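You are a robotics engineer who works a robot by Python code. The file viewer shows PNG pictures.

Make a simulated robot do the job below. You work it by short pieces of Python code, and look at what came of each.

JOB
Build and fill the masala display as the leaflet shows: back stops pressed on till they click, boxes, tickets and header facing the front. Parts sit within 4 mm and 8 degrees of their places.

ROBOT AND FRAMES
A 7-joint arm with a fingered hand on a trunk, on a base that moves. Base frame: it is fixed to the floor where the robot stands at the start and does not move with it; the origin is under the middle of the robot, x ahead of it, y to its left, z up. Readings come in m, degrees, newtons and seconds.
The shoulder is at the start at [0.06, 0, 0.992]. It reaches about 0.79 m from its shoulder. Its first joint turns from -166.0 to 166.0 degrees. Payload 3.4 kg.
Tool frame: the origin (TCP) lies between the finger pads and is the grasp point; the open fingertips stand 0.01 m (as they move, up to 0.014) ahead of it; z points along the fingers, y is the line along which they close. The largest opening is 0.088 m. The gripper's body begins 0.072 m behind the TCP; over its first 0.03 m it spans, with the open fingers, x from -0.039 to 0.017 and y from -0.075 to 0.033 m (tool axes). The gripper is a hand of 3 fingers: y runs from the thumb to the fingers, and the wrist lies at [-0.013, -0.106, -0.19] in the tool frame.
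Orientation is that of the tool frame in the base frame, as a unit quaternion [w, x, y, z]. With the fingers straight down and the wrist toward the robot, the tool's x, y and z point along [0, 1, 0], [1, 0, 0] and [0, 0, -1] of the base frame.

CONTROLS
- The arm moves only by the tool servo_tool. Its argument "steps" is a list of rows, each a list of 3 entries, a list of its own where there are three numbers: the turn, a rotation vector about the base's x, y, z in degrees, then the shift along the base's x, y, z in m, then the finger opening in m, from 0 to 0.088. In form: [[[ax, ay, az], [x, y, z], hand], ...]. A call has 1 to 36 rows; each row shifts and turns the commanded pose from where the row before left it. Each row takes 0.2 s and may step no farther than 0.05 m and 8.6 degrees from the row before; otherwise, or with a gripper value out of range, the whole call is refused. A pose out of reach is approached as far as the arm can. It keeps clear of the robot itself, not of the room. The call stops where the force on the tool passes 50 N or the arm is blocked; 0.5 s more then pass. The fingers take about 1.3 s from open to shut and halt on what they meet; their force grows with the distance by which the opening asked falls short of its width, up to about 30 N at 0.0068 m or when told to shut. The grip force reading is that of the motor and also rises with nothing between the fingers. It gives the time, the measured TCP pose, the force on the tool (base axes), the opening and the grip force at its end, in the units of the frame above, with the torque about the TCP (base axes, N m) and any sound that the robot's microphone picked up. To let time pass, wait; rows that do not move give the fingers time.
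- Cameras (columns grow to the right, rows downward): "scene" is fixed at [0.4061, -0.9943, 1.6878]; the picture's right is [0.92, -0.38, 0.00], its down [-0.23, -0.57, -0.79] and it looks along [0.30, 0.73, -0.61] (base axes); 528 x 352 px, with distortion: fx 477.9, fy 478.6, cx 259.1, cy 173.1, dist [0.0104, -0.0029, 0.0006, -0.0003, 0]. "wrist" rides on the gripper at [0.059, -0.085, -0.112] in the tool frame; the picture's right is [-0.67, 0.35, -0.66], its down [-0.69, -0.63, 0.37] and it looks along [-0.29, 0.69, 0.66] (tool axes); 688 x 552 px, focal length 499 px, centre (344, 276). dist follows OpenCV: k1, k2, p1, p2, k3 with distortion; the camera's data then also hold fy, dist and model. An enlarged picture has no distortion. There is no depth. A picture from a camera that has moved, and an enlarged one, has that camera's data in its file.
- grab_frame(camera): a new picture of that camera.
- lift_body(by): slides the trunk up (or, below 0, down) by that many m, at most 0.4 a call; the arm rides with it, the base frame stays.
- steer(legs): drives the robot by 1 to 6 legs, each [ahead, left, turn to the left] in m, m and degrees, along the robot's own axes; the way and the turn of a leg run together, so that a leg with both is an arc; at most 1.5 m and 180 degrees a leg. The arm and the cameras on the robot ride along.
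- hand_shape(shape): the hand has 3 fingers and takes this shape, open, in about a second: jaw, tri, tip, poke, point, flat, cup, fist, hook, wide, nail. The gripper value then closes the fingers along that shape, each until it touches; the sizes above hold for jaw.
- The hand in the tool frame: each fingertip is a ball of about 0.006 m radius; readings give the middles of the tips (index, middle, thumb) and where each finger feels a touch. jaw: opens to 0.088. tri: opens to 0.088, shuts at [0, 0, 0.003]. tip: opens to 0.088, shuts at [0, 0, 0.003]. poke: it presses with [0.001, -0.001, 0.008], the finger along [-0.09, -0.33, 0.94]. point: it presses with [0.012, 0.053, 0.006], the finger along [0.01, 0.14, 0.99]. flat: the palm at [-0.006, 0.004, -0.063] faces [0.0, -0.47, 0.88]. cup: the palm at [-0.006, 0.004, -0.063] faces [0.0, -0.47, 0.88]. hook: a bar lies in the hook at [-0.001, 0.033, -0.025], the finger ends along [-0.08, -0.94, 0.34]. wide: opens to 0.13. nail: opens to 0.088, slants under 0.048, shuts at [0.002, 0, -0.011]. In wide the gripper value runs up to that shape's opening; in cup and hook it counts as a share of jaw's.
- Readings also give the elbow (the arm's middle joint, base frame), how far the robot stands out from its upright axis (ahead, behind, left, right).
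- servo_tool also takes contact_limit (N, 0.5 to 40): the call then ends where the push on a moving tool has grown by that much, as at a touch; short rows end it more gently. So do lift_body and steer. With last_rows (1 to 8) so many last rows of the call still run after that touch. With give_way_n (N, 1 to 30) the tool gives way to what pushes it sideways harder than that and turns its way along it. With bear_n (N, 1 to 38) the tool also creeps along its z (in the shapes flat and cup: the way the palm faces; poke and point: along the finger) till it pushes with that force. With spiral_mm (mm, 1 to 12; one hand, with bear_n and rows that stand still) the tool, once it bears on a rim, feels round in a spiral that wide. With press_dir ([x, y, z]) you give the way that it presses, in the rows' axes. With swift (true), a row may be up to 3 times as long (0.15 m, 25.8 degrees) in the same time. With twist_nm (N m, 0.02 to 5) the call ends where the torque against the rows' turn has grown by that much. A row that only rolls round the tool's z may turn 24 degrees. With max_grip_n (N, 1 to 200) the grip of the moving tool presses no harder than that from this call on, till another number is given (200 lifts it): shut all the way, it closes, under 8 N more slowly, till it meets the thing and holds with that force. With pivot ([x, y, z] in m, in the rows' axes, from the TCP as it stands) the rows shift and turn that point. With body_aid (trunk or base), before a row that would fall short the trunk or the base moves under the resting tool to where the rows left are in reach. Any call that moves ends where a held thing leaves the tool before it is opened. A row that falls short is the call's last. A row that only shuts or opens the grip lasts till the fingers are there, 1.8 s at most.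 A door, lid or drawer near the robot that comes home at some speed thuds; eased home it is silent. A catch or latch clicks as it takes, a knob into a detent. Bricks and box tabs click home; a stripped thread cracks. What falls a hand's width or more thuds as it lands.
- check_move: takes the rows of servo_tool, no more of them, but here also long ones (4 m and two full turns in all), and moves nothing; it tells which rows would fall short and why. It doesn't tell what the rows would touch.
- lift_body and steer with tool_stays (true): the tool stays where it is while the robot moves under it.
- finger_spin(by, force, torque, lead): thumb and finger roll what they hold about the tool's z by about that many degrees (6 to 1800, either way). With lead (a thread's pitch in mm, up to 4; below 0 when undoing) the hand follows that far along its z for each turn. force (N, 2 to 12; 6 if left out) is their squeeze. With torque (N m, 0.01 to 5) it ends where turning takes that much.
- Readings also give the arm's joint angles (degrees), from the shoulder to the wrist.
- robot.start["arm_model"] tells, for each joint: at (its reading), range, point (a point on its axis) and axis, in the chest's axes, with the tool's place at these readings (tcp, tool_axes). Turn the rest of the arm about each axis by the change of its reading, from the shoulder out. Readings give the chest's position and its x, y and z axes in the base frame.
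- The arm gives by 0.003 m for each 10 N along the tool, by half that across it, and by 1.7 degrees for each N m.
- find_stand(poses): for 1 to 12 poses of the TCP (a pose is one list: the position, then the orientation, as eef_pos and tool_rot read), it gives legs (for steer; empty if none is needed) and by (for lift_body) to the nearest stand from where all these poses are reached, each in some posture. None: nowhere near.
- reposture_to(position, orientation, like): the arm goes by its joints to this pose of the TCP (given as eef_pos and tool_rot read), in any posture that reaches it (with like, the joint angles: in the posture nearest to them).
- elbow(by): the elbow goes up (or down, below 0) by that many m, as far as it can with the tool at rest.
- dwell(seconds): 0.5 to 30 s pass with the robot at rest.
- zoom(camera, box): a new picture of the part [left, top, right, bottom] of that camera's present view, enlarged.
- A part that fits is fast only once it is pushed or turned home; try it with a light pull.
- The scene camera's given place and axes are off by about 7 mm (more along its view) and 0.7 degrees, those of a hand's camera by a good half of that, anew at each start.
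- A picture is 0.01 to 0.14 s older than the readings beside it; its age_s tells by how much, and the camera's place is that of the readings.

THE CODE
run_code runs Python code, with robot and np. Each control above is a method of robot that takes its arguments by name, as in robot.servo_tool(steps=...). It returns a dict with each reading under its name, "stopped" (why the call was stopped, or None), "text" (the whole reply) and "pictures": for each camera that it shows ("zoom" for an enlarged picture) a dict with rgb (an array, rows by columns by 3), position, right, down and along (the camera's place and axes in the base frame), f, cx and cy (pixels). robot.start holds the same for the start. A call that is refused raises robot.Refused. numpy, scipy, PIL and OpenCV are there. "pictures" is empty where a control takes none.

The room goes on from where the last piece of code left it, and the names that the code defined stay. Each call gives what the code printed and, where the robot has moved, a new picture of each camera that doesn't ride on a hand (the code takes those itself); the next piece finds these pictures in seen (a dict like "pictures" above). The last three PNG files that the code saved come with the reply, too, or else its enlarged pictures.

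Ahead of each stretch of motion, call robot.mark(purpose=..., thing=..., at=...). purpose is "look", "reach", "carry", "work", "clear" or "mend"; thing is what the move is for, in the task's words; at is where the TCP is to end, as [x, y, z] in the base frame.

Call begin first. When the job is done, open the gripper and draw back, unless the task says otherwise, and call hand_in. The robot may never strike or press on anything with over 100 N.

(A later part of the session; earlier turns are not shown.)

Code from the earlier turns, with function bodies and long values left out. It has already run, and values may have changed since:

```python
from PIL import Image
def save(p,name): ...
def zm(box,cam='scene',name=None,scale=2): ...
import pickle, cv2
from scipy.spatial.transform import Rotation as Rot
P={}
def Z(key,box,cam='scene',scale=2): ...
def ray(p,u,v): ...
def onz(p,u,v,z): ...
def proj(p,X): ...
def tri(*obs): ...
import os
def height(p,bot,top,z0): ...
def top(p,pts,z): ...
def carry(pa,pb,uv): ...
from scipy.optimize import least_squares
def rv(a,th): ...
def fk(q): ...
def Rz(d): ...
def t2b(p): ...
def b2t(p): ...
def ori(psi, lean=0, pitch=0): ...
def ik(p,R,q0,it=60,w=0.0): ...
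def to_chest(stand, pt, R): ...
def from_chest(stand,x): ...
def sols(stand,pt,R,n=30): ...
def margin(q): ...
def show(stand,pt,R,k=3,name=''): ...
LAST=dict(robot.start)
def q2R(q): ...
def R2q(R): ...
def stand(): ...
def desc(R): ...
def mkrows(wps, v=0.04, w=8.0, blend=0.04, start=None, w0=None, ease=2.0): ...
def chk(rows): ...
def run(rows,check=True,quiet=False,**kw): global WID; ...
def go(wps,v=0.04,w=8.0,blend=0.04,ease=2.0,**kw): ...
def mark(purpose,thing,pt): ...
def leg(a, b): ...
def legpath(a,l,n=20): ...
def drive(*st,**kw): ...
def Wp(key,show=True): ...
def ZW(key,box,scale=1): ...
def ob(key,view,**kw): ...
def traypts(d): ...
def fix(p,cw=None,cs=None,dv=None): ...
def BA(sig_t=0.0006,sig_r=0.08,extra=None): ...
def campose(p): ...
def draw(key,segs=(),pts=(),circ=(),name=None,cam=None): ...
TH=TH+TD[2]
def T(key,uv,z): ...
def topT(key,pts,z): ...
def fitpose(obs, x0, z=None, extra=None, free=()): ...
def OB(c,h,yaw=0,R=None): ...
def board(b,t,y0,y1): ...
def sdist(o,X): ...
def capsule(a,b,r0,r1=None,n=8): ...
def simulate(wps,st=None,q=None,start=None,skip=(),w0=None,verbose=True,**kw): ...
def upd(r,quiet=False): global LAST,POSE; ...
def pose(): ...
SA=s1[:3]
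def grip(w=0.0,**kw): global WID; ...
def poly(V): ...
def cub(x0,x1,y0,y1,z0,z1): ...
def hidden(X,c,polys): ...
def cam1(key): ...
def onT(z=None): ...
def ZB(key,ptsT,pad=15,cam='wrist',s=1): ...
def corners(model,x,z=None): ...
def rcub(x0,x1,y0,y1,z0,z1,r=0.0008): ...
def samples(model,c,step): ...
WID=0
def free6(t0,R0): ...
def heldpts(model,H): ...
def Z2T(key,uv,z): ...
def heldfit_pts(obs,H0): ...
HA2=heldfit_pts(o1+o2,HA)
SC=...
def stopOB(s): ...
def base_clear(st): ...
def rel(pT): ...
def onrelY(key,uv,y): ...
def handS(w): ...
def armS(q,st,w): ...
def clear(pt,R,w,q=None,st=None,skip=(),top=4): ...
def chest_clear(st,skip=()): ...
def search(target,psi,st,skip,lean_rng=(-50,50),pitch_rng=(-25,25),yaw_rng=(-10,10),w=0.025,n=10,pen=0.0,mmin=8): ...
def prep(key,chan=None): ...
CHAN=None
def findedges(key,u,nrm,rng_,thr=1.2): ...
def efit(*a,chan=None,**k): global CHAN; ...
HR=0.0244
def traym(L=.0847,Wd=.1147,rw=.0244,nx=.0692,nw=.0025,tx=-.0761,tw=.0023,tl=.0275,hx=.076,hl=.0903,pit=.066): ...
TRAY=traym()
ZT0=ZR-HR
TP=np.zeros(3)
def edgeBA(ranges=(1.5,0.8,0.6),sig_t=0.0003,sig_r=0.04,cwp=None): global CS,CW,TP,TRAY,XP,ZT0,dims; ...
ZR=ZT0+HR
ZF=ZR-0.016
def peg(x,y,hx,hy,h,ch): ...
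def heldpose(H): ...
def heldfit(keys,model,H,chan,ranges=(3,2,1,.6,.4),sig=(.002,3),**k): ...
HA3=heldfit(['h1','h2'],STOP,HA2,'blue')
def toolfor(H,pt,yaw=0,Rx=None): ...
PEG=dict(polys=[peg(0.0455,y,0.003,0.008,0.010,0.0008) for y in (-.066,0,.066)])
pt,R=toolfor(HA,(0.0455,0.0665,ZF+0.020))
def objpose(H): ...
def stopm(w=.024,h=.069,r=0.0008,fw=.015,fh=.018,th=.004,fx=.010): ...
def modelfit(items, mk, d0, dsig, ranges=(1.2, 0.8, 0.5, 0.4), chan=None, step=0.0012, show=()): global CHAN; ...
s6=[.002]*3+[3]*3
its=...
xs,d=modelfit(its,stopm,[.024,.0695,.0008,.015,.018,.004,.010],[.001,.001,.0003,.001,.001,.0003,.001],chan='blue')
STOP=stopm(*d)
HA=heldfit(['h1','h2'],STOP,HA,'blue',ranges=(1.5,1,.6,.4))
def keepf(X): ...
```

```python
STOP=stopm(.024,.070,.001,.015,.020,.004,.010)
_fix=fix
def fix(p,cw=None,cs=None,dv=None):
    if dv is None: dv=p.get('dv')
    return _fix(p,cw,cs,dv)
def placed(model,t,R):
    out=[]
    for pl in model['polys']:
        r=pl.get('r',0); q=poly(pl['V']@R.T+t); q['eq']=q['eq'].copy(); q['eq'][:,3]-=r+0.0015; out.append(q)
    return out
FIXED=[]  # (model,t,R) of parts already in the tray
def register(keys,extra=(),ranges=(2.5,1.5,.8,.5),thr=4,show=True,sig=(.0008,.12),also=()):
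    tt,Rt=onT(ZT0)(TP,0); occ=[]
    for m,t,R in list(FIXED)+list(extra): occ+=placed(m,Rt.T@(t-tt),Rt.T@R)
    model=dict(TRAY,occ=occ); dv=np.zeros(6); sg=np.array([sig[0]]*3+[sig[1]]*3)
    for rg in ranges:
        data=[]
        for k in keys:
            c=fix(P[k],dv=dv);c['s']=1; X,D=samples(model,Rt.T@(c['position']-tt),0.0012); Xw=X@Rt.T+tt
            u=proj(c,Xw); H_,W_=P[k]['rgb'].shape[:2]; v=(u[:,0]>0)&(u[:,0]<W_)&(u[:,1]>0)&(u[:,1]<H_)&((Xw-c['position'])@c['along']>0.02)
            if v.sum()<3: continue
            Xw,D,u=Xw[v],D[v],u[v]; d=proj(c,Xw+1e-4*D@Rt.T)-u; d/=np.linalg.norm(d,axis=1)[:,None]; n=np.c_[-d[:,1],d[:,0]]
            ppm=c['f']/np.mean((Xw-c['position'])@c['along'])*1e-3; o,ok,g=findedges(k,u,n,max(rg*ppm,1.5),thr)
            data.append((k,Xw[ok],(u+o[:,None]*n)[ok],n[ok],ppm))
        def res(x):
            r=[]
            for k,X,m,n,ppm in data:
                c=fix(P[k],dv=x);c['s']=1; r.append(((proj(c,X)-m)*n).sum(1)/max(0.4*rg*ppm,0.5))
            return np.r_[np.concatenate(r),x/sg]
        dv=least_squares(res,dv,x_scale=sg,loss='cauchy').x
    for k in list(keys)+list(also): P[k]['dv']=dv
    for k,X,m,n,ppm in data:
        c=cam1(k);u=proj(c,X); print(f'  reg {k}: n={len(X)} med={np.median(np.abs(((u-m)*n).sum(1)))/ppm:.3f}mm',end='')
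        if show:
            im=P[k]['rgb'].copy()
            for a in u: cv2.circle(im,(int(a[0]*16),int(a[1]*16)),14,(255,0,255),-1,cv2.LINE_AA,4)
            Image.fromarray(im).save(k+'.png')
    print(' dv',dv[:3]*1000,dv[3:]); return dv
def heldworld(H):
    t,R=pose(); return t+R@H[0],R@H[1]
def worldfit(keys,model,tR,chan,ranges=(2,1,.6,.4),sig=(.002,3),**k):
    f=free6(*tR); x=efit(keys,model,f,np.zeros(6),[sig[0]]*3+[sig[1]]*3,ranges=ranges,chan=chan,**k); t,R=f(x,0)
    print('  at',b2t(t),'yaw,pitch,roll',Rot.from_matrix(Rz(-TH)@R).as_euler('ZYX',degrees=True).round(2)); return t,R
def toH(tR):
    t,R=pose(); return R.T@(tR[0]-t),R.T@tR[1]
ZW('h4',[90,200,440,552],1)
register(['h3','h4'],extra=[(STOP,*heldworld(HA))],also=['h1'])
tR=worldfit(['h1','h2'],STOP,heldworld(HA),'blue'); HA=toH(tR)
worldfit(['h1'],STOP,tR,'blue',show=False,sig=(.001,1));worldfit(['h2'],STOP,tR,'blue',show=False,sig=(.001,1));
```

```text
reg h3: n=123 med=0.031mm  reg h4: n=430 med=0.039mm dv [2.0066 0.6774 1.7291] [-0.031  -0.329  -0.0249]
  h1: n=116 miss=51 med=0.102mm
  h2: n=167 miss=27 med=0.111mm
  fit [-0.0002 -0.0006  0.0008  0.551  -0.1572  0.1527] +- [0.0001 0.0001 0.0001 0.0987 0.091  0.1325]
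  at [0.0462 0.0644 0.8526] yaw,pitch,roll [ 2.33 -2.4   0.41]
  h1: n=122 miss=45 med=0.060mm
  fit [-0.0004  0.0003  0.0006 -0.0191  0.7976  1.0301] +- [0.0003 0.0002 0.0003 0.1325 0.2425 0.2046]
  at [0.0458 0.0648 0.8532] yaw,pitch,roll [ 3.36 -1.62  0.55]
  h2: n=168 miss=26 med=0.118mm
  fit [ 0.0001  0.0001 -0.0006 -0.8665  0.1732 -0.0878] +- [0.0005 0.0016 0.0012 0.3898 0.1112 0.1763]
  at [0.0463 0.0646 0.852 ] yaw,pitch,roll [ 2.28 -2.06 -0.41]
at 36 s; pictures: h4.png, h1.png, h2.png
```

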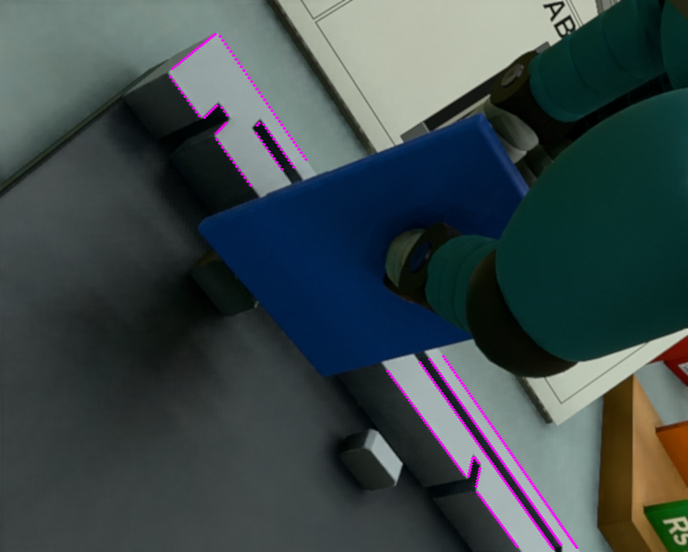

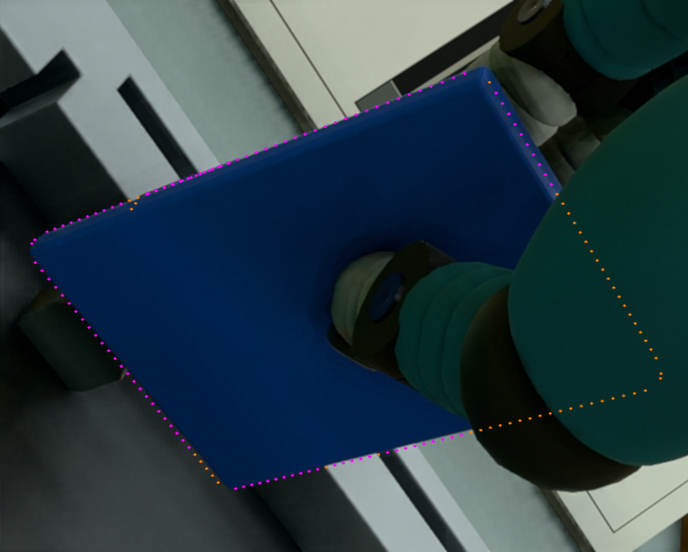

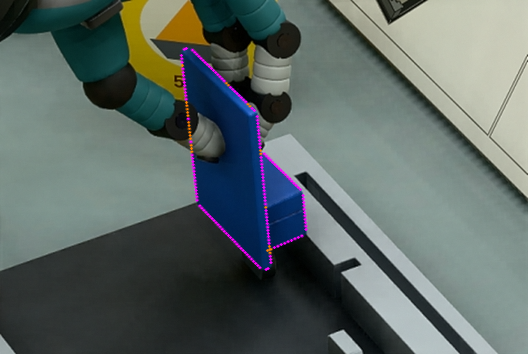

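```python
ZW('pg',[255,465,310,520],2); P['pg']['dv']=P['h4']['dv']
for k in ['w9a','w3a','w2a','w1b','wa']: register([k],show=False,ranges=(1.5,.8,.5))
def pegm(x,hx,hy,h,cx,cy):
    return dict(polys=[poly([(x+a*hx,y+b*hy,z) for a in (-1,1) for b in (-1,1) for z in (0,h-cy)]+[(x+a*(hx-cx),y+b*(hy-cy),h) for a in (-1,1) for b in (-1,1)]) for y in (-.066,0,.066)])
PEG=pegm(.045,.003,.008,.010,.0005,.0012)
draw('pg',segs=[(t2b(a+[0,TP[1],ZF]),t2b(b+[0,TP[1],ZF])) for pl in PEG['polys'] for a,b,f in pl['E']])
P['pg2']['s']=2
draw('pg2',segs=[(t2b(a+[0,TP[1],ZF]),t2b(b+[0,TP[1],ZF])) for pl in PEG['polys'] for a,b,f in pl['E']])
```

```text
reg w9a: n=662 med=0.029mm dv [4.5335 0.169  3.1368] [-0.0097 -0.5846 -0.0433]
  reg w3a: n=1482 med=0.068mm dv [1.3533 0.726  0.2204] [0.0232 0.002  0.0005]
  reg w2a: n=1449 med=0.108mm dv [-0.8331  0.6835  0.2091] [ 0.0815  0.0425 -0.0214]
  reg w1b: n=1229 med=0.111mm dv [ 0.9344  0.0776 -0.6055] [-0.0309 -0.0007  0.0213]
  reg wa: n=611 med=0.094mm dv [-0.4476 -0.1266 -0.1209] [ 0.0136 -0.0416  0.0887]
at 36 s; pictures: pg.png, pg2.png
```

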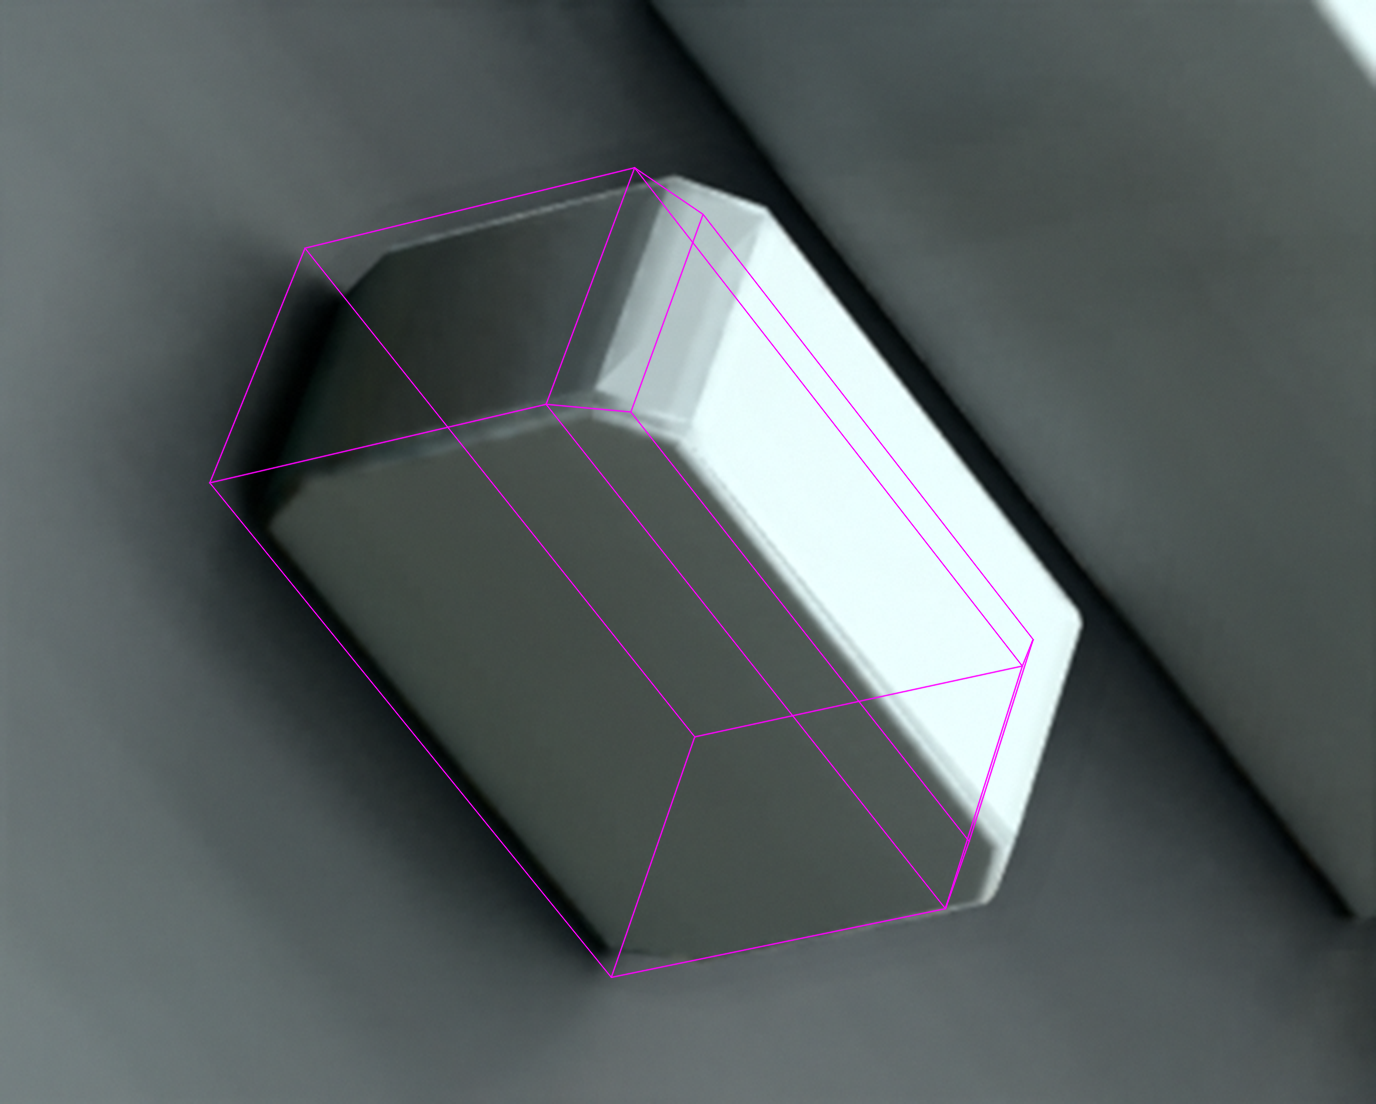

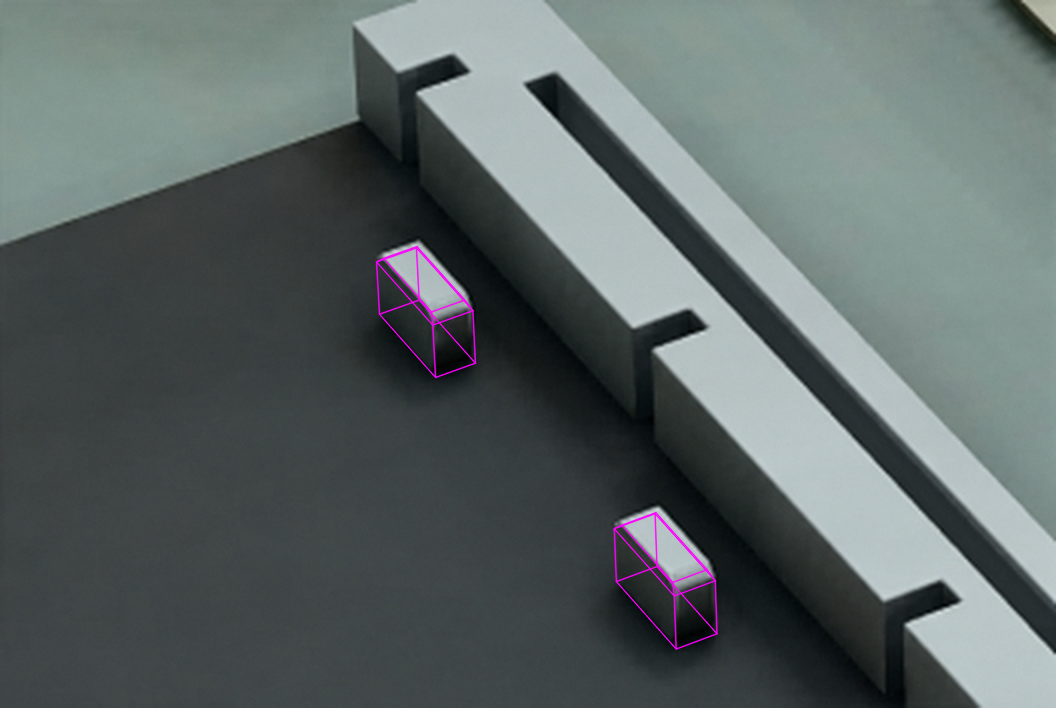

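```python
def trayT(p): return np.array([TP[0],TP[1],0])+Rz(TP[2])@np.array(p,float)
tgt=trayT((0.045,0.066,ZF+0.0145))
pt,R=toolfor(HA,tgt,TP[2])
go([(pt,R,0)],v=0.004,w=1.5,ease=1)
def measure(model,H,chan,ctx,show=True,scene=True,**k):
    pts=heldpts(model,H)
    ZB('h1',pts); ZB('h4',pts+list(ctx),pad=20)
    if scene: ZB('h2',pts,pad=8,cam='scene')
    register(['h4','h1'],extra=[(model,*heldworld(H))],show=False,sig=(.0007,.05))
    tR=worldfit(['h1','h2'] if scene else ['h1'],model,heldworld(H),chan,show=show,**k); return toH(tR)
ctx=[(0.06,0.115,ZR),(0.085,0.115,ZR),(0.085,-0.02,ZR),(0.06,-0.02,ZR)]
HA=measure(STOP,HA,'blue',ctx); print(tgt)
```

```text
t=37.6 stop=None T=[0.0306 0.0683 0.8892] (read [0.0316 0.0682 0.8912]) plp=[  4.18 -14.21 -12.39] F=[0.1, -0.2, 0.5] M=[0.03, -0.02, -0.04] w=0.0061 g=30.0
   q [3.5, 29.9, 18.3, 122.3, -133.4, 31.5, 127.0] elb [-0.285  0.015  1.304] stand [-0.502  0.013 -1.01   1.092]
    {'touch': [[0.0056, 0.0035, 0.0009], [-0.0077, 0.0036, 0.0022], [0.0007, 0.0003, 0.0013]]}
  reg h4: n=310 med=0.023mm  reg h1: n=179 med=0.018mm dv [2.5959 0.0137 1.8521] [ 0.0032 -0.1864 -0.0278]
  h1: n=121 miss=50 med=0.099mm
  h2: n=154 miss=38 med=0.137mm
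  fit [0.0001 0.0024 0.0013 1.3859 0.5009 3.9172] +- [0.0001 0.0001 0.0001 0.1129 0.1441 0.1357]
  at [0.0458 0.069  0.844 ] yaw,pitch,roll [3.84 0.02 1.67]
[0.0449 0.0665 0.8456]
at 38 s; pictures: scene, h4.png, h1.png, h2.png
```

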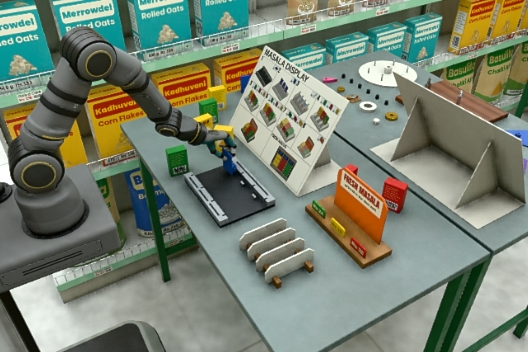

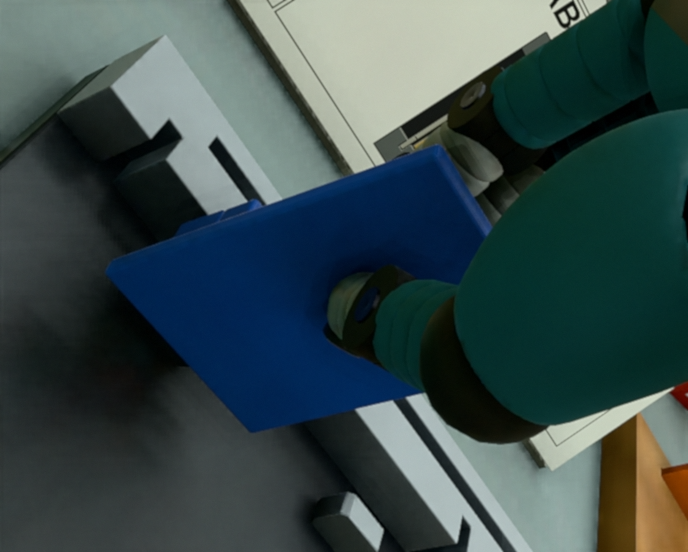

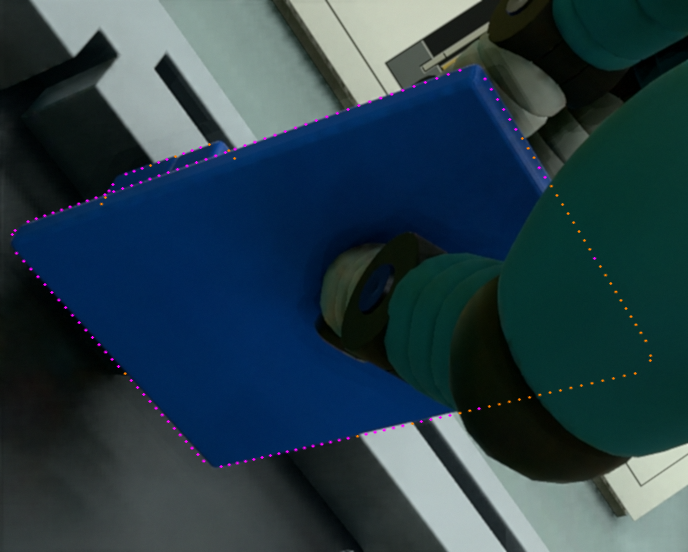

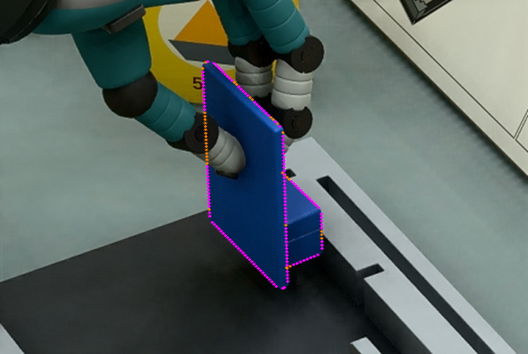

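```python
def still(n,w=0.0,**kw):
    global WID
    r=upd(robot.servo_tool(steps=[[[0,0,0],[0,0,0],w]]*n,**kw)); WID=w; print('   tips',r['fingertips']); return r
still(2,0.0,max_grip_n=10)
HA=measure(STOP,HA,'blue',ctx,ranges=(4,3,2,1,.6,.4),show=False)
upd(robot.dwell(seconds=1.0)); print(LAST['fingertips'])
HA=measure(STOP,HA,'blue',ctx,ranges=(3,2,1,.6,.4))
```

```text
t=38.5 stop=None T=[0.0305 0.0684 0.8893] (read [0.0315 0.0682 0.8913]) plp=[  4.18 -14.18 -12.4 ] F=[-0.9, -1.0, -0.8] M=[0.01, 0.01, 0.02] w=0.0076 g=11.3
   q [3.5, 29.9, 18.3, 122.3, -133.4, 31.4, 127.1] elb [-0.285  0.015  1.304] stand [-0.502  0.013 -1.01   1.092]
    {'mean force': [0.06, 0.0, 0.01], 'touch': [[0.0038, 0.0025, 0.0007], [-0.0087, 0.0031, 0.0014], [0.0001, -0.0015, 0.0003]]}
   tips [[0.0047, 0.0061, 0.002], [-0.0095, 0.007, 0.0024], [0.0002, -0.006, 0.0008]]
  reg h4: n=317 med=0.029mm  reg h1: n=180 med=0.024mm dv [2.3822 0.014  1.9869] [-0.0031 -0.1346 -0.0188]
  h1: n=121 miss=50 med=0.096mm
  h2: n=164 miss=32 med=0.147mm
  fit [ 0.0037 -0.0011  0.0014  0.4383 -6.1452 -1.9124] +- [0.0001 0.0001 0.0001 0.1439 0.0954 0.1407]
  at [0.0492 0.0674 0.8455] yaw,pitch,roll [ 1.97 -6.09  0.87]
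t=39.5 stop=None T=[0.0305 0.0684 0.8894] (read [0.0314 0.0683 0.8914]) plp=[  4.18 -14.18 -12.39] F=[-0.1, 0.2, -0.9] M=[0.04, 0.01, 0.01] w=0.0058 g=9.9
   q [3.5, 29.9, 18.3, 122.3, -133.4, 31.4, 127.1] elb [-0.285  0.015  1.304] stand [-0.502  0.013 -1.01   1.092]
    {'mean force': [-0.2, -0.07, -0.28], 'touch': [[0.0032, 0.0029, 0.0022], [-0.0085, 0.0024, 0.0019], [0.0001, -0.0017, 0.002]]}
[[0.0047, 0.0061, 0.002], [-0.0095, 0.007, 0.0024], [0.0002, -0.006, 0.0008]]
  reg h4: n=312 med=0.026mm  reg h1: n=169 med=0.019mm dv [2.4839 0.0246 1.8858] [-0.0003 -0.1728 -0.0217]
  h1: n=117 miss=54 med=0.083mm
  h2: n=160 miss=36 med=0.127mm
  fit [ 0.0002 -0.0001 -0.0009 -0.0322 -0.0614  0.5229] +- [0.0001 0.0001 0.0001 0.1211 0.1124 0.1211]
  at [0.0494 0.0672 0.8447] yaw,pitch,roll [ 2.49 -6.14  0.83]
at 39 s; pictures: scene, h4.png, h1.png, h2.png
```

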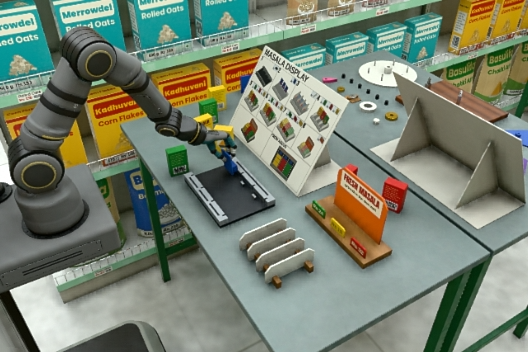

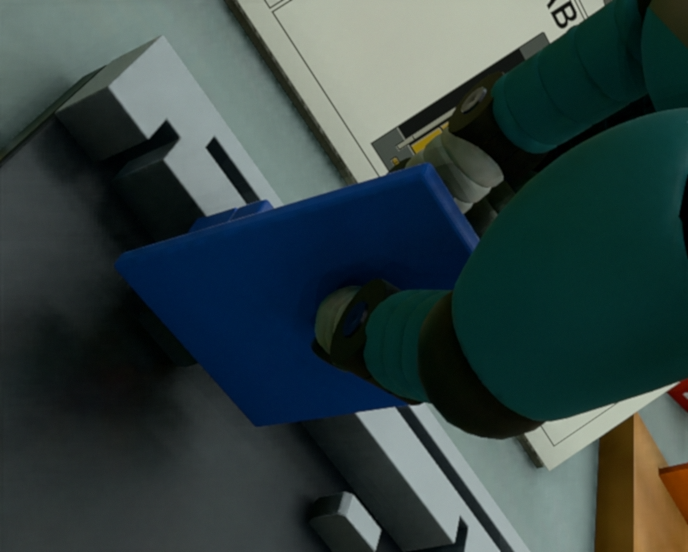

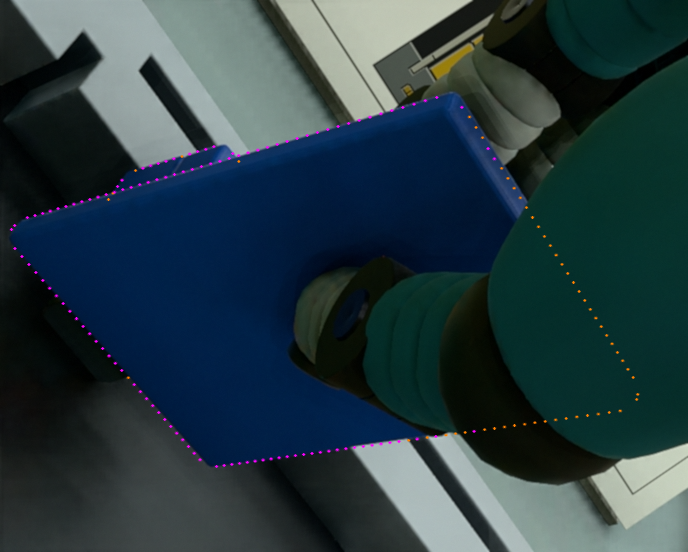

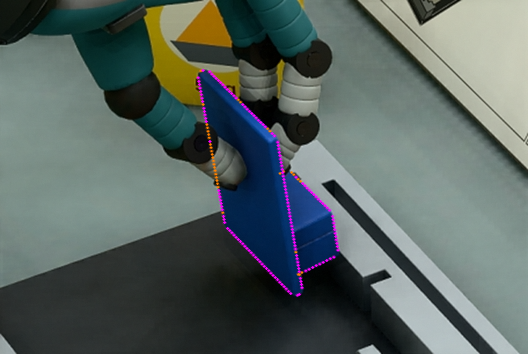

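```python
tR=heldworld(HA)
a=worldfit(['h1'],STOP,tR,'blue',ranges=(2,2,1.5,1,.6),sig=(.003,3))
b=worldfit(['h1','h2'],STOP,a,'blue',ranges=(1.5,1.5),sig=(.003,3),show=False)
P['h1']['s']=2;P['h2']['s']=2
def segsof(model,tR): return [(tR[0]+tR[1]@a_,tR[0]+tR[1]@b_) for pl in model['polys'] for a_,b_,f in pl['E']]
SH=dict(polys=[cub(-.014,-.010,-.024,.024,0,.070),cub(-.010,.010,-.015,.015,0,.020)])
draw('h1',segs=segsof(SH,b),name='d1.png');draw('h2',segs=segsof(SH,b),name='d2.png')
```

```text
h1: n=121 miss=50 med=0.088mm
  fit [-0.0005  0.0002  0.0006 -0.0449  0.3822  0.6   ] +- [0.0004 0.0003 0.0005 0.1959 0.3311 0.2766]
  at [0.0489 0.0675 0.8453] yaw,pitch,roll [ 3.09 -5.76  0.86]
  h1: n=126 miss=45 med=0.122mm
  h2: n=163 miss=33 med=0.150mm
  fit [ 0.0004 -0.0003 -0.0005 -0.1008 -0.3107 -0.5783] +- [0.0002 0.0002 0.0002 0.2781 0.1771 0.2445]
  at [0.0493 0.0672 0.8448] yaw,pitch,roll [ 2.53 -6.04  0.7 ]
at 39 s; pictures: h1.png, d1.png, d2.png
```

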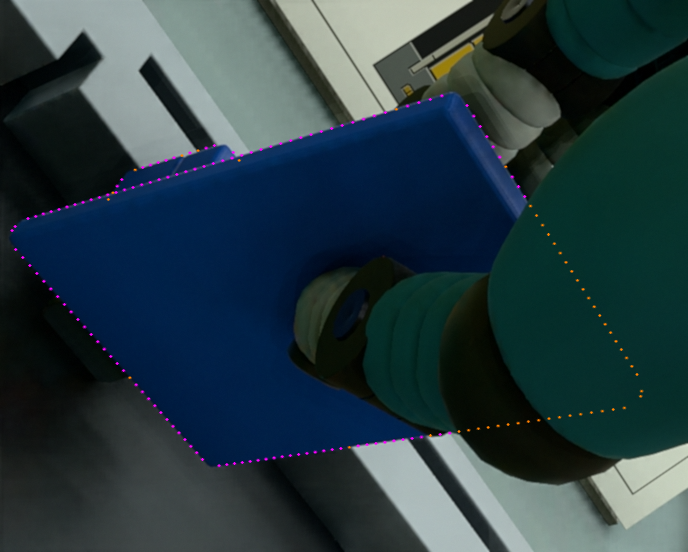

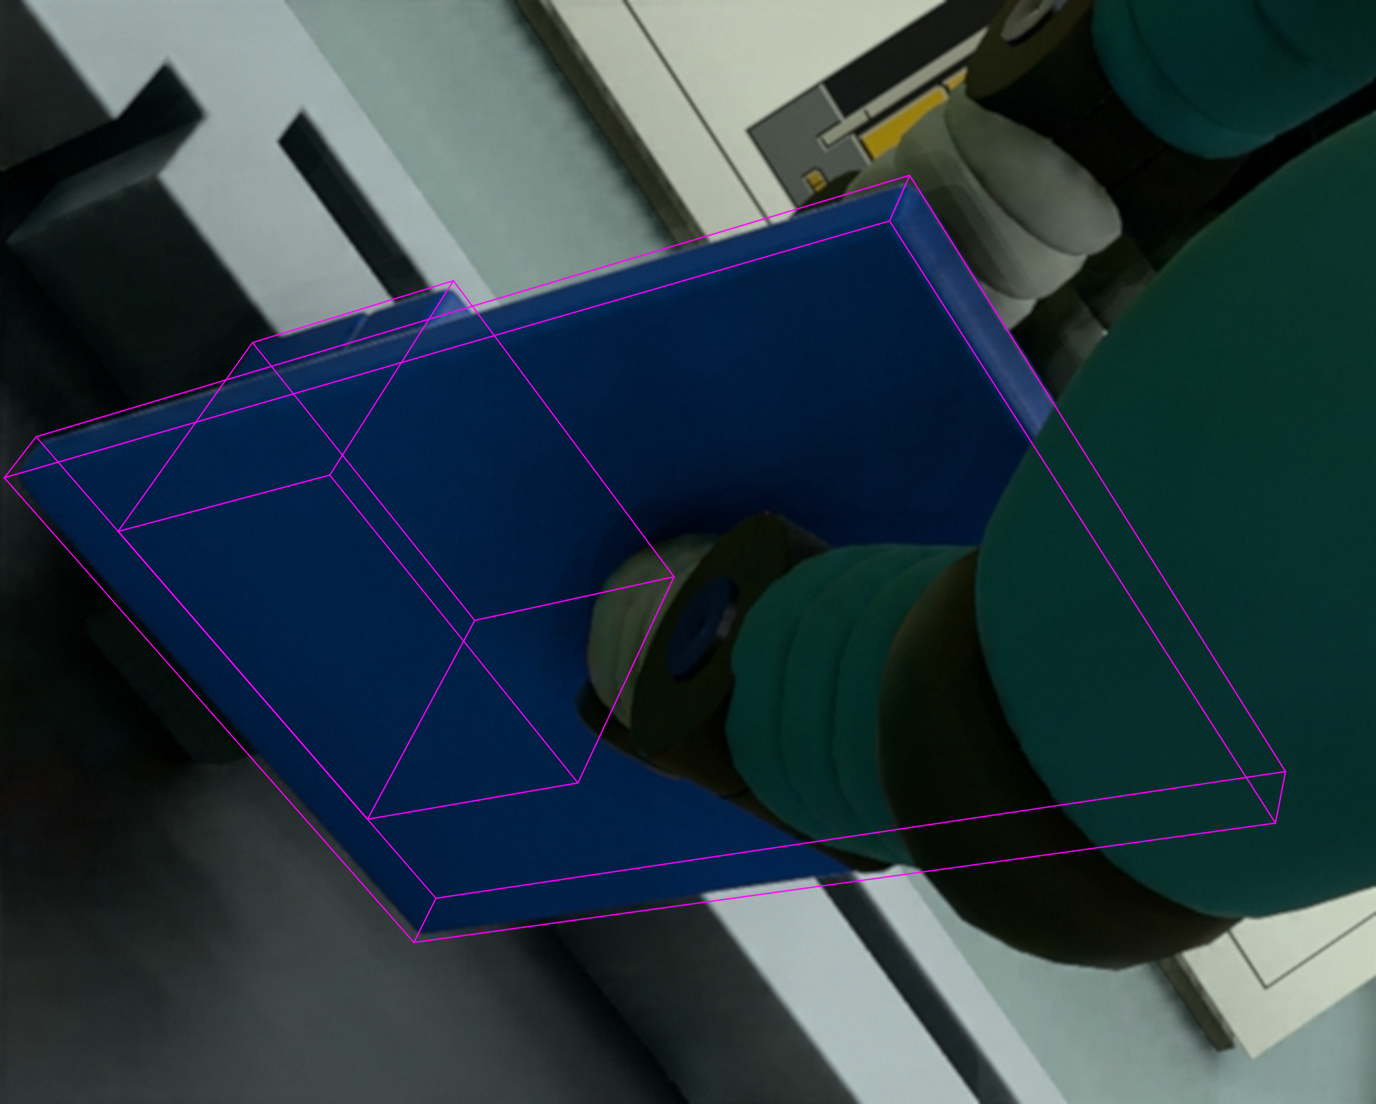

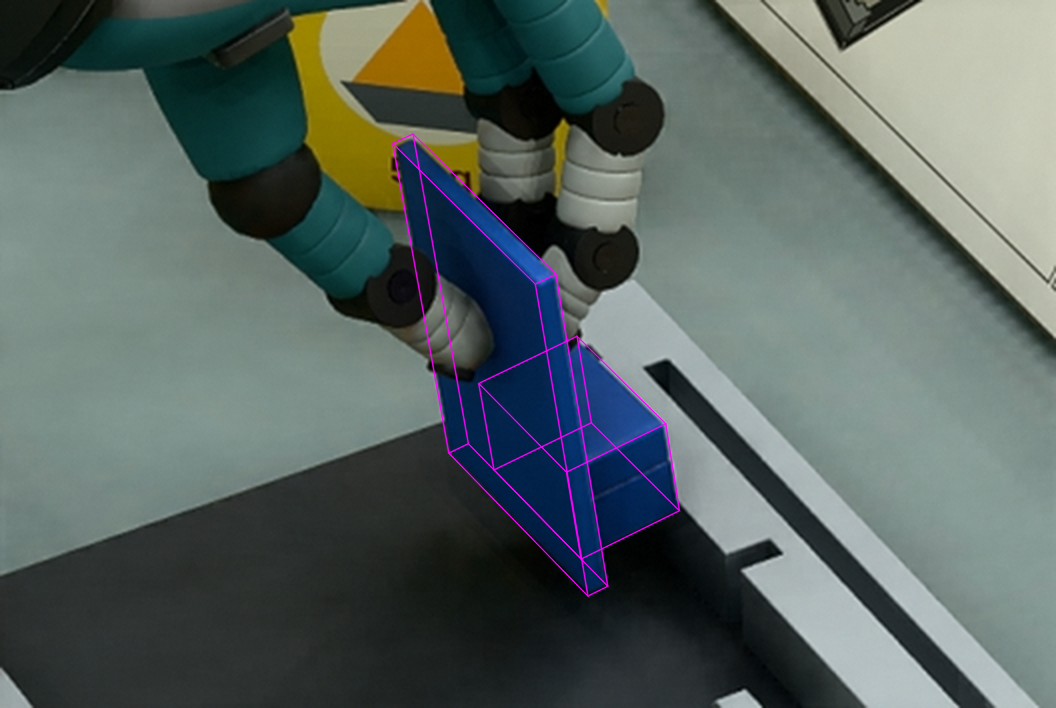

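```python
HA=toH(b)
tgt=trayT((0.045,0.066,ZF+0.0145))
pt,R=toolfor(HA,tgt,TP[2]); print(pt,desc(R))
go([(pt,R,0)],v=0.004,w=2,ease=1)
HA=measure(STOP,HA,'blue',ctx,show=False,ranges=(2,1.5,1)); print(tgt)
```

```text
[0.031  0.0691 0.8919] [  1.72 -14.47  -6.5 ]
t=40.9 stop=None T=[0.033  0.0684 0.8937] (read [0.0321 0.0695 0.8938]) plp=[  1.68 -14.78  -6.49] F=[0.0, -0.2, -0.4] M=[-0.04, -0.01, 0.0] w=0.0061 g=10.0
   q [-1.7, 29.3, 14.1, 117.2, -110.4, 26.3, 107.4] elb [-0.287  0.028  1.303] stand [-0.502  0.013 -1.01   1.092]
    {'touch': [[0.0049, 0.002, 0.0018], [-0.0089, 0.0032, 0.0024], [0.0008, -0.002, 0.0014]]}
  reg h4: n=296 med=0.013mm  reg h1: n=180 med=0.055mm dv [0.6091 0.1652 0.6866] [-0.0057 -0.2245  0.0067]
  h1: n=126 miss=47 med=0.125mm
  h2: n=164 miss=31 med=0.151mm
  fit [-0.0008  0.0021 -0.001   0.72   -1.1864  1.0532] +- [0.0001 0.0001 0.0002 0.2256 0.1427 0.1928]
  at [0.0464 0.0678 0.8464] yaw,pitch,roll [ 0.99 -1.29  0.21]
[0.0449 0.0665 0.8456]
at 41 s; pictures: scene, h1.png, h4.png, h2.png
```

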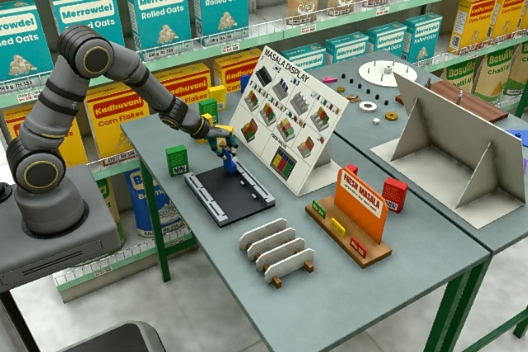

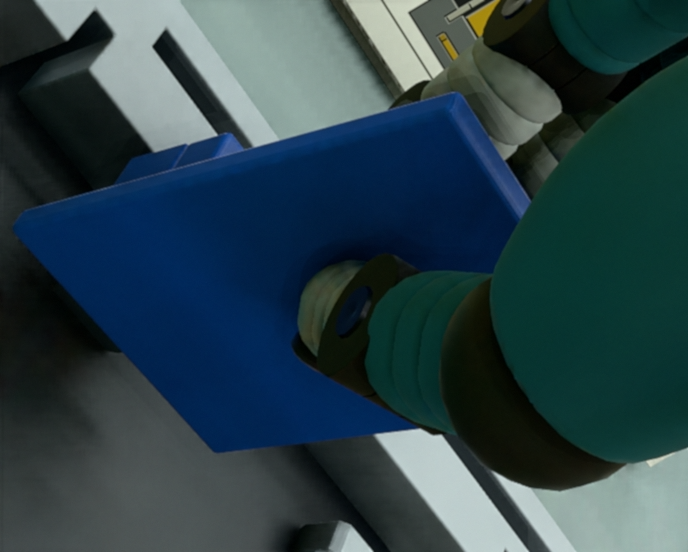

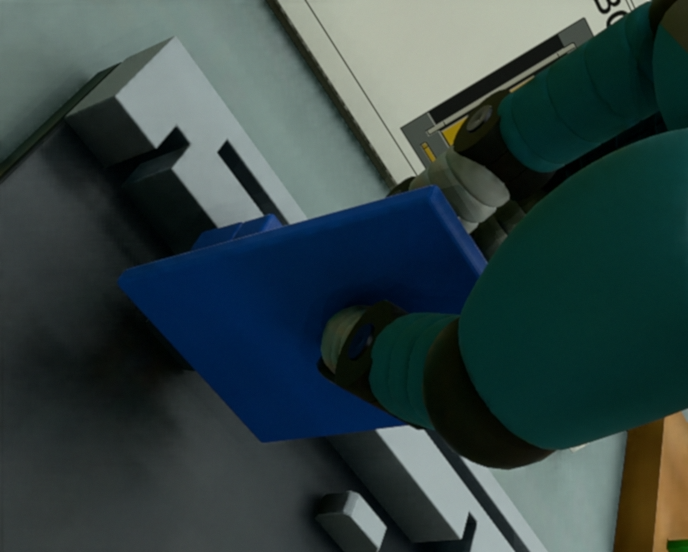

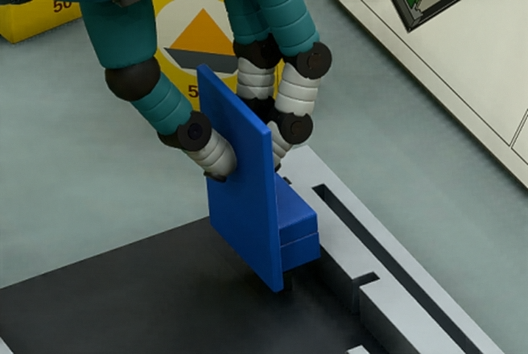

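```python
def corr(H,tgt,yaw=None,dz=None):
    # one row that brings the held part to tgt (its height kept if dz is given)
    t,R=pose(); o,_=objpose(H); tg=np.array(tgt,float)
    if dz is not None: tg[2]=o[2]+dz
    pt,R2=toolfor(H,tg,TP[2] if yaw is None else yaw)
    return [np.degrees(Rot.from_matrix(R2@R.T).as_rotvec()).tolist(),(t2b(pt)-t).tolist(),WID]
def down(d,n): return [[[0,0,0],[0,0,-d/n],WID] for _ in range(n)]
c_=corr(HA,tgt,dz=-0.001); print(np.round(c_[0],2),np.round(c_[1],4))
mark('work','back stop',b2t(pose()[0])-[0,0,0.015])
run([c_,[[0,0,0],[0,0,0],0]]+down(0.015,8),contact_limit=3)
print(LAST['text'])
HA=measure(STOP,HA,'blue',ctx,ranges=(3,2,1.5,1)); print(tgt,ZF)
```

```text
[-0.42  1.24 -0.97] [-0.0003 -0.001  -0.0007]
t=43.8 stop=stopped in row 10: the force on the tool changed by as much as was asked; the commanded pose now lies on the row's line, as far along as the tool got T=[0.0321 0.0681 0.8783] (read [0.0325 0.0686 0.8771]) plp=[  0.93 -14.79  -5.07] F=[2.9, -0.3, 1.3] M=[-0.04, -0.04, 0.0] w=0.0069 g=10.1
   q [-2.0, 32.1, 13.8, 115.8, -110.1, 26.8, 107.4] elb [-0.274  0.028  1.292] stand [-0.502  0.013 -1.01   1.092]
    {'touch': [[0.0048, 0.0023, 0.0029], [-0.0102, 0.0024, 0.0021], [0.0007, -0.0009, 0.0015]], 'heard': 'snap', 'stopped in row 10': "the force on the tool changed by as much as was asked; the commanded pose now lies on the row's line, as far along as the tool got"}
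time_s: 43.8
eef_pos: [0.7218, 0.0717, 0.8771]
tool_rot: [0.126, 0.643, 0.754, -0.047]
contact_force: [2.9, -0.3, 1.3]
moment: [-0.04, -0.04, 0.0]
width: 0.0069
grasp_force: 10.1
shape: jaw
fingertips: [[0.0051, 0.0053, 0.0019], [-0.0095, 0.007, 0.0024], [0.0005, -0.005, 0.0012]]
touch: [[0.0048, 0.0023, 0.0029], [-0.0102, 0.0024, 0.0021], [0.0007, -0.0009, 0.0015]]
joint angles: [-2.0, 32.1, 13.8, 115.8, -110.1, 26.8, 107.4]
elbow: [0.425, -0.0158, 1.2925]
joints allow a turn about the tool's z of: [150.0, -350.0]
trunk travel left (down, up): [-0.565, 0.025]
robot x, y, heading: [0.2017, -0.0651, 7.8]
stands out: [0.574, 0.275, 0.272, 0.281]
chest position: [0.2003, -0.0609, 1.0924]
chest axes: [[0.9904, 0.1381, 0.0001], [-0.1381, 0.9904, -0.0006], [-0.0002, 0.0005, 1.0]]
heard: snap
stopped in row 10: the force on the tool changed by as much as was asked; the commanded pose now lies on the row's line, as far along as the tool got
  reg h4: n=259 med=0.016mm  reg h1: n=128 med=0.039mm dv [0.5353 0.2021 1.7692] [-0.012  -0.0186  0.0714]
  h1: n=125 miss=48 med=0.092mm
  h2: n=163 miss=32 med=0.191mm
  fit [ 0.0018 -0.0003  0.0004 -0.1953 -0.3337  0.537 ] +- [0.0001 0.0002 0.0002 0.2225 0.1456 0.1998]
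  at [0.0461 0.0667 0.8311] yaw,pitch,roll [ 0.77 -0.13 -0.1 ]
[0.0449 0.0665 0.8456] 0.8311040102192272
at 44 s; pictures: scene, h4.png, h1.png, h2.png
```

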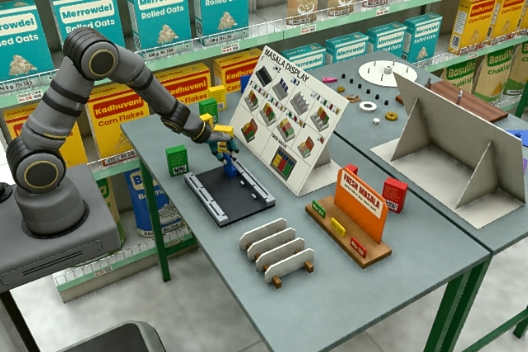

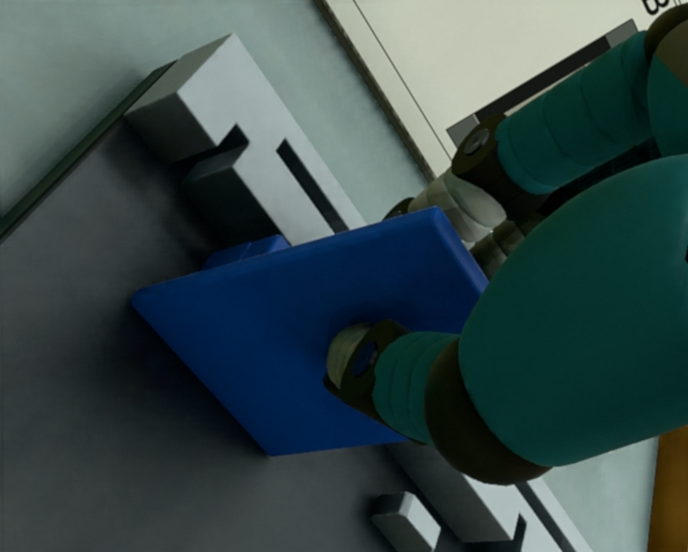

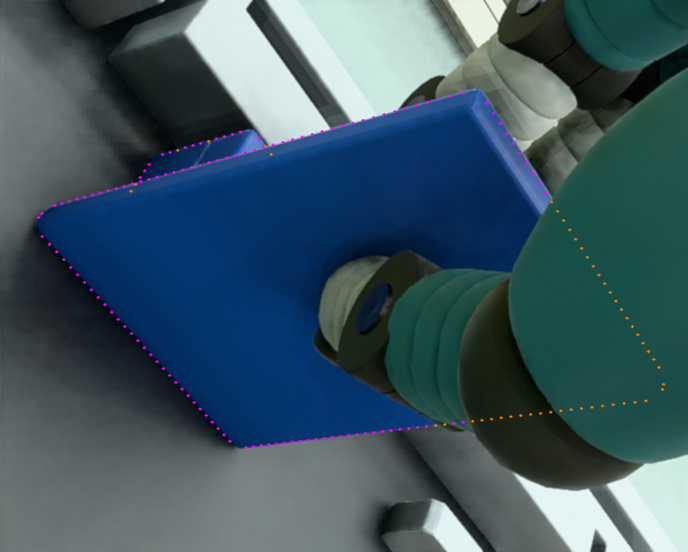

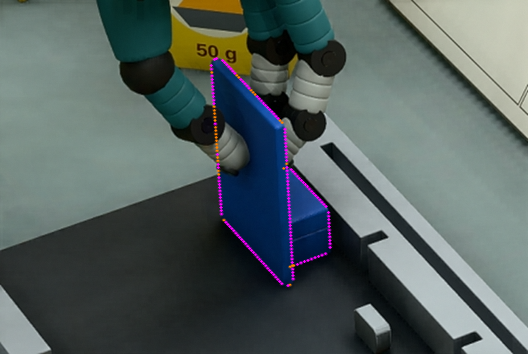

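```python
run([[(0,0,0),(Rz(TH)@np.array([0.0008,0,0.0008])).tolist(),0]]+down(-0.003,4),contact_limit=3,check=False)
upd(robot.dwell(seconds=0.5))
HA=measure(STOP,HA,'blue',ctx,ranges=(3,2,1.5,1),show=False)
def traycheck(show=False):
    Z('tr',[180,150,280,230],scale=1)
    tt,Rt=onT(ZT0)(TP,0); occ=[]
    for m,t,R in FIXED: occ+=placed(m,Rt.T@(t-tt),Rt.T@R)
    x=efit(['tr'],dict(TRAY,occ=occ),onT(ZT0),TP,[.003,.003,2],ranges=(3,1.5,.8),show=show,thr=4)
    if not show: os.remove('tr.png')
    return x
traycheck();
```

```text
t=45.1 stop=stopped in row 4: the force on the tool changed by as much as was asked; the commanded pose now lies on the row's line, as far along as the tool got T=[0.0317 0.0681 0.8783] (read [0.0318 0.0685 0.8783]) plp=[  1.   -14.66  -5.14] F=[1.0, 1.1, -2.2] M=[0.01, -0.01, -0.04] w=0.0069 g=10.3
   q [-1.9, 31.9, 13.8, 116.0, -110.0, 26.6, 107.2] elb [-0.28   0.028  1.295] stand [-0.502  0.013 -1.01   1.092]
    {'touch': [[0.0041, 0.0035, 0.0022], [-0.0095, 0.0036, 0.0014], [0.0011, 0.0, 0.0014]], 'stopped in row 4': "the force on the tool changed by as much as was asked; the commanded pose now lies on the row's line, as far along as the tool got"}
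t=45.6 stop=None T=[0.0317 0.068  0.8783] (read [0.0318 0.0685 0.8783]) plp=[  0.99 -14.67  -5.15] F=[2.7, 1.3, -2.6] M=[-0.03, -0.01, 0.0] w=0.0069 g=10.3
   q [-1.9, 31.9, 13.8, 116.0, -110.0, 26.6, 107.2] elb [-0.28   0.028  1.295] stand [-0.502  0.013 -1.01   1.092]
    {'mean force': [1.99, 0.75, -2.35], 'touch': [[0.0054, 0.0029, 0.0019], [-0.0101, 0.0034, 0.0025], [0.0013, -0.0004, 0.0009]]}
  reg h4: n=256 med=0.020mm  reg h1: n=106 med=0.047mm dv [ 1.2446 -0.0497  1.8237] [-0.0753 -0.0238 -0.0161]
  h1: n=123 miss=50 med=0.097mm
  h2: n=161 miss=34 med=0.178mm
  fit [ 0.0003 -0.      0.     -0.0752  0.0901 -0.0194] +- [0.0001 0.0002 0.0002 0.2222 0.1495 0.1945]
  at [0.046  0.0666 0.8311] yaw,pitch,roll [ 0.83 -0.1  -0.03]
  tr: n=1098 miss=132 med=0.068mm
  fit [-0.0001  0.0005  0.0691] +- [0.     0.0001 0.0235]
at 46 s; pictures: scene, h1.png, h4.png, h2.png
```

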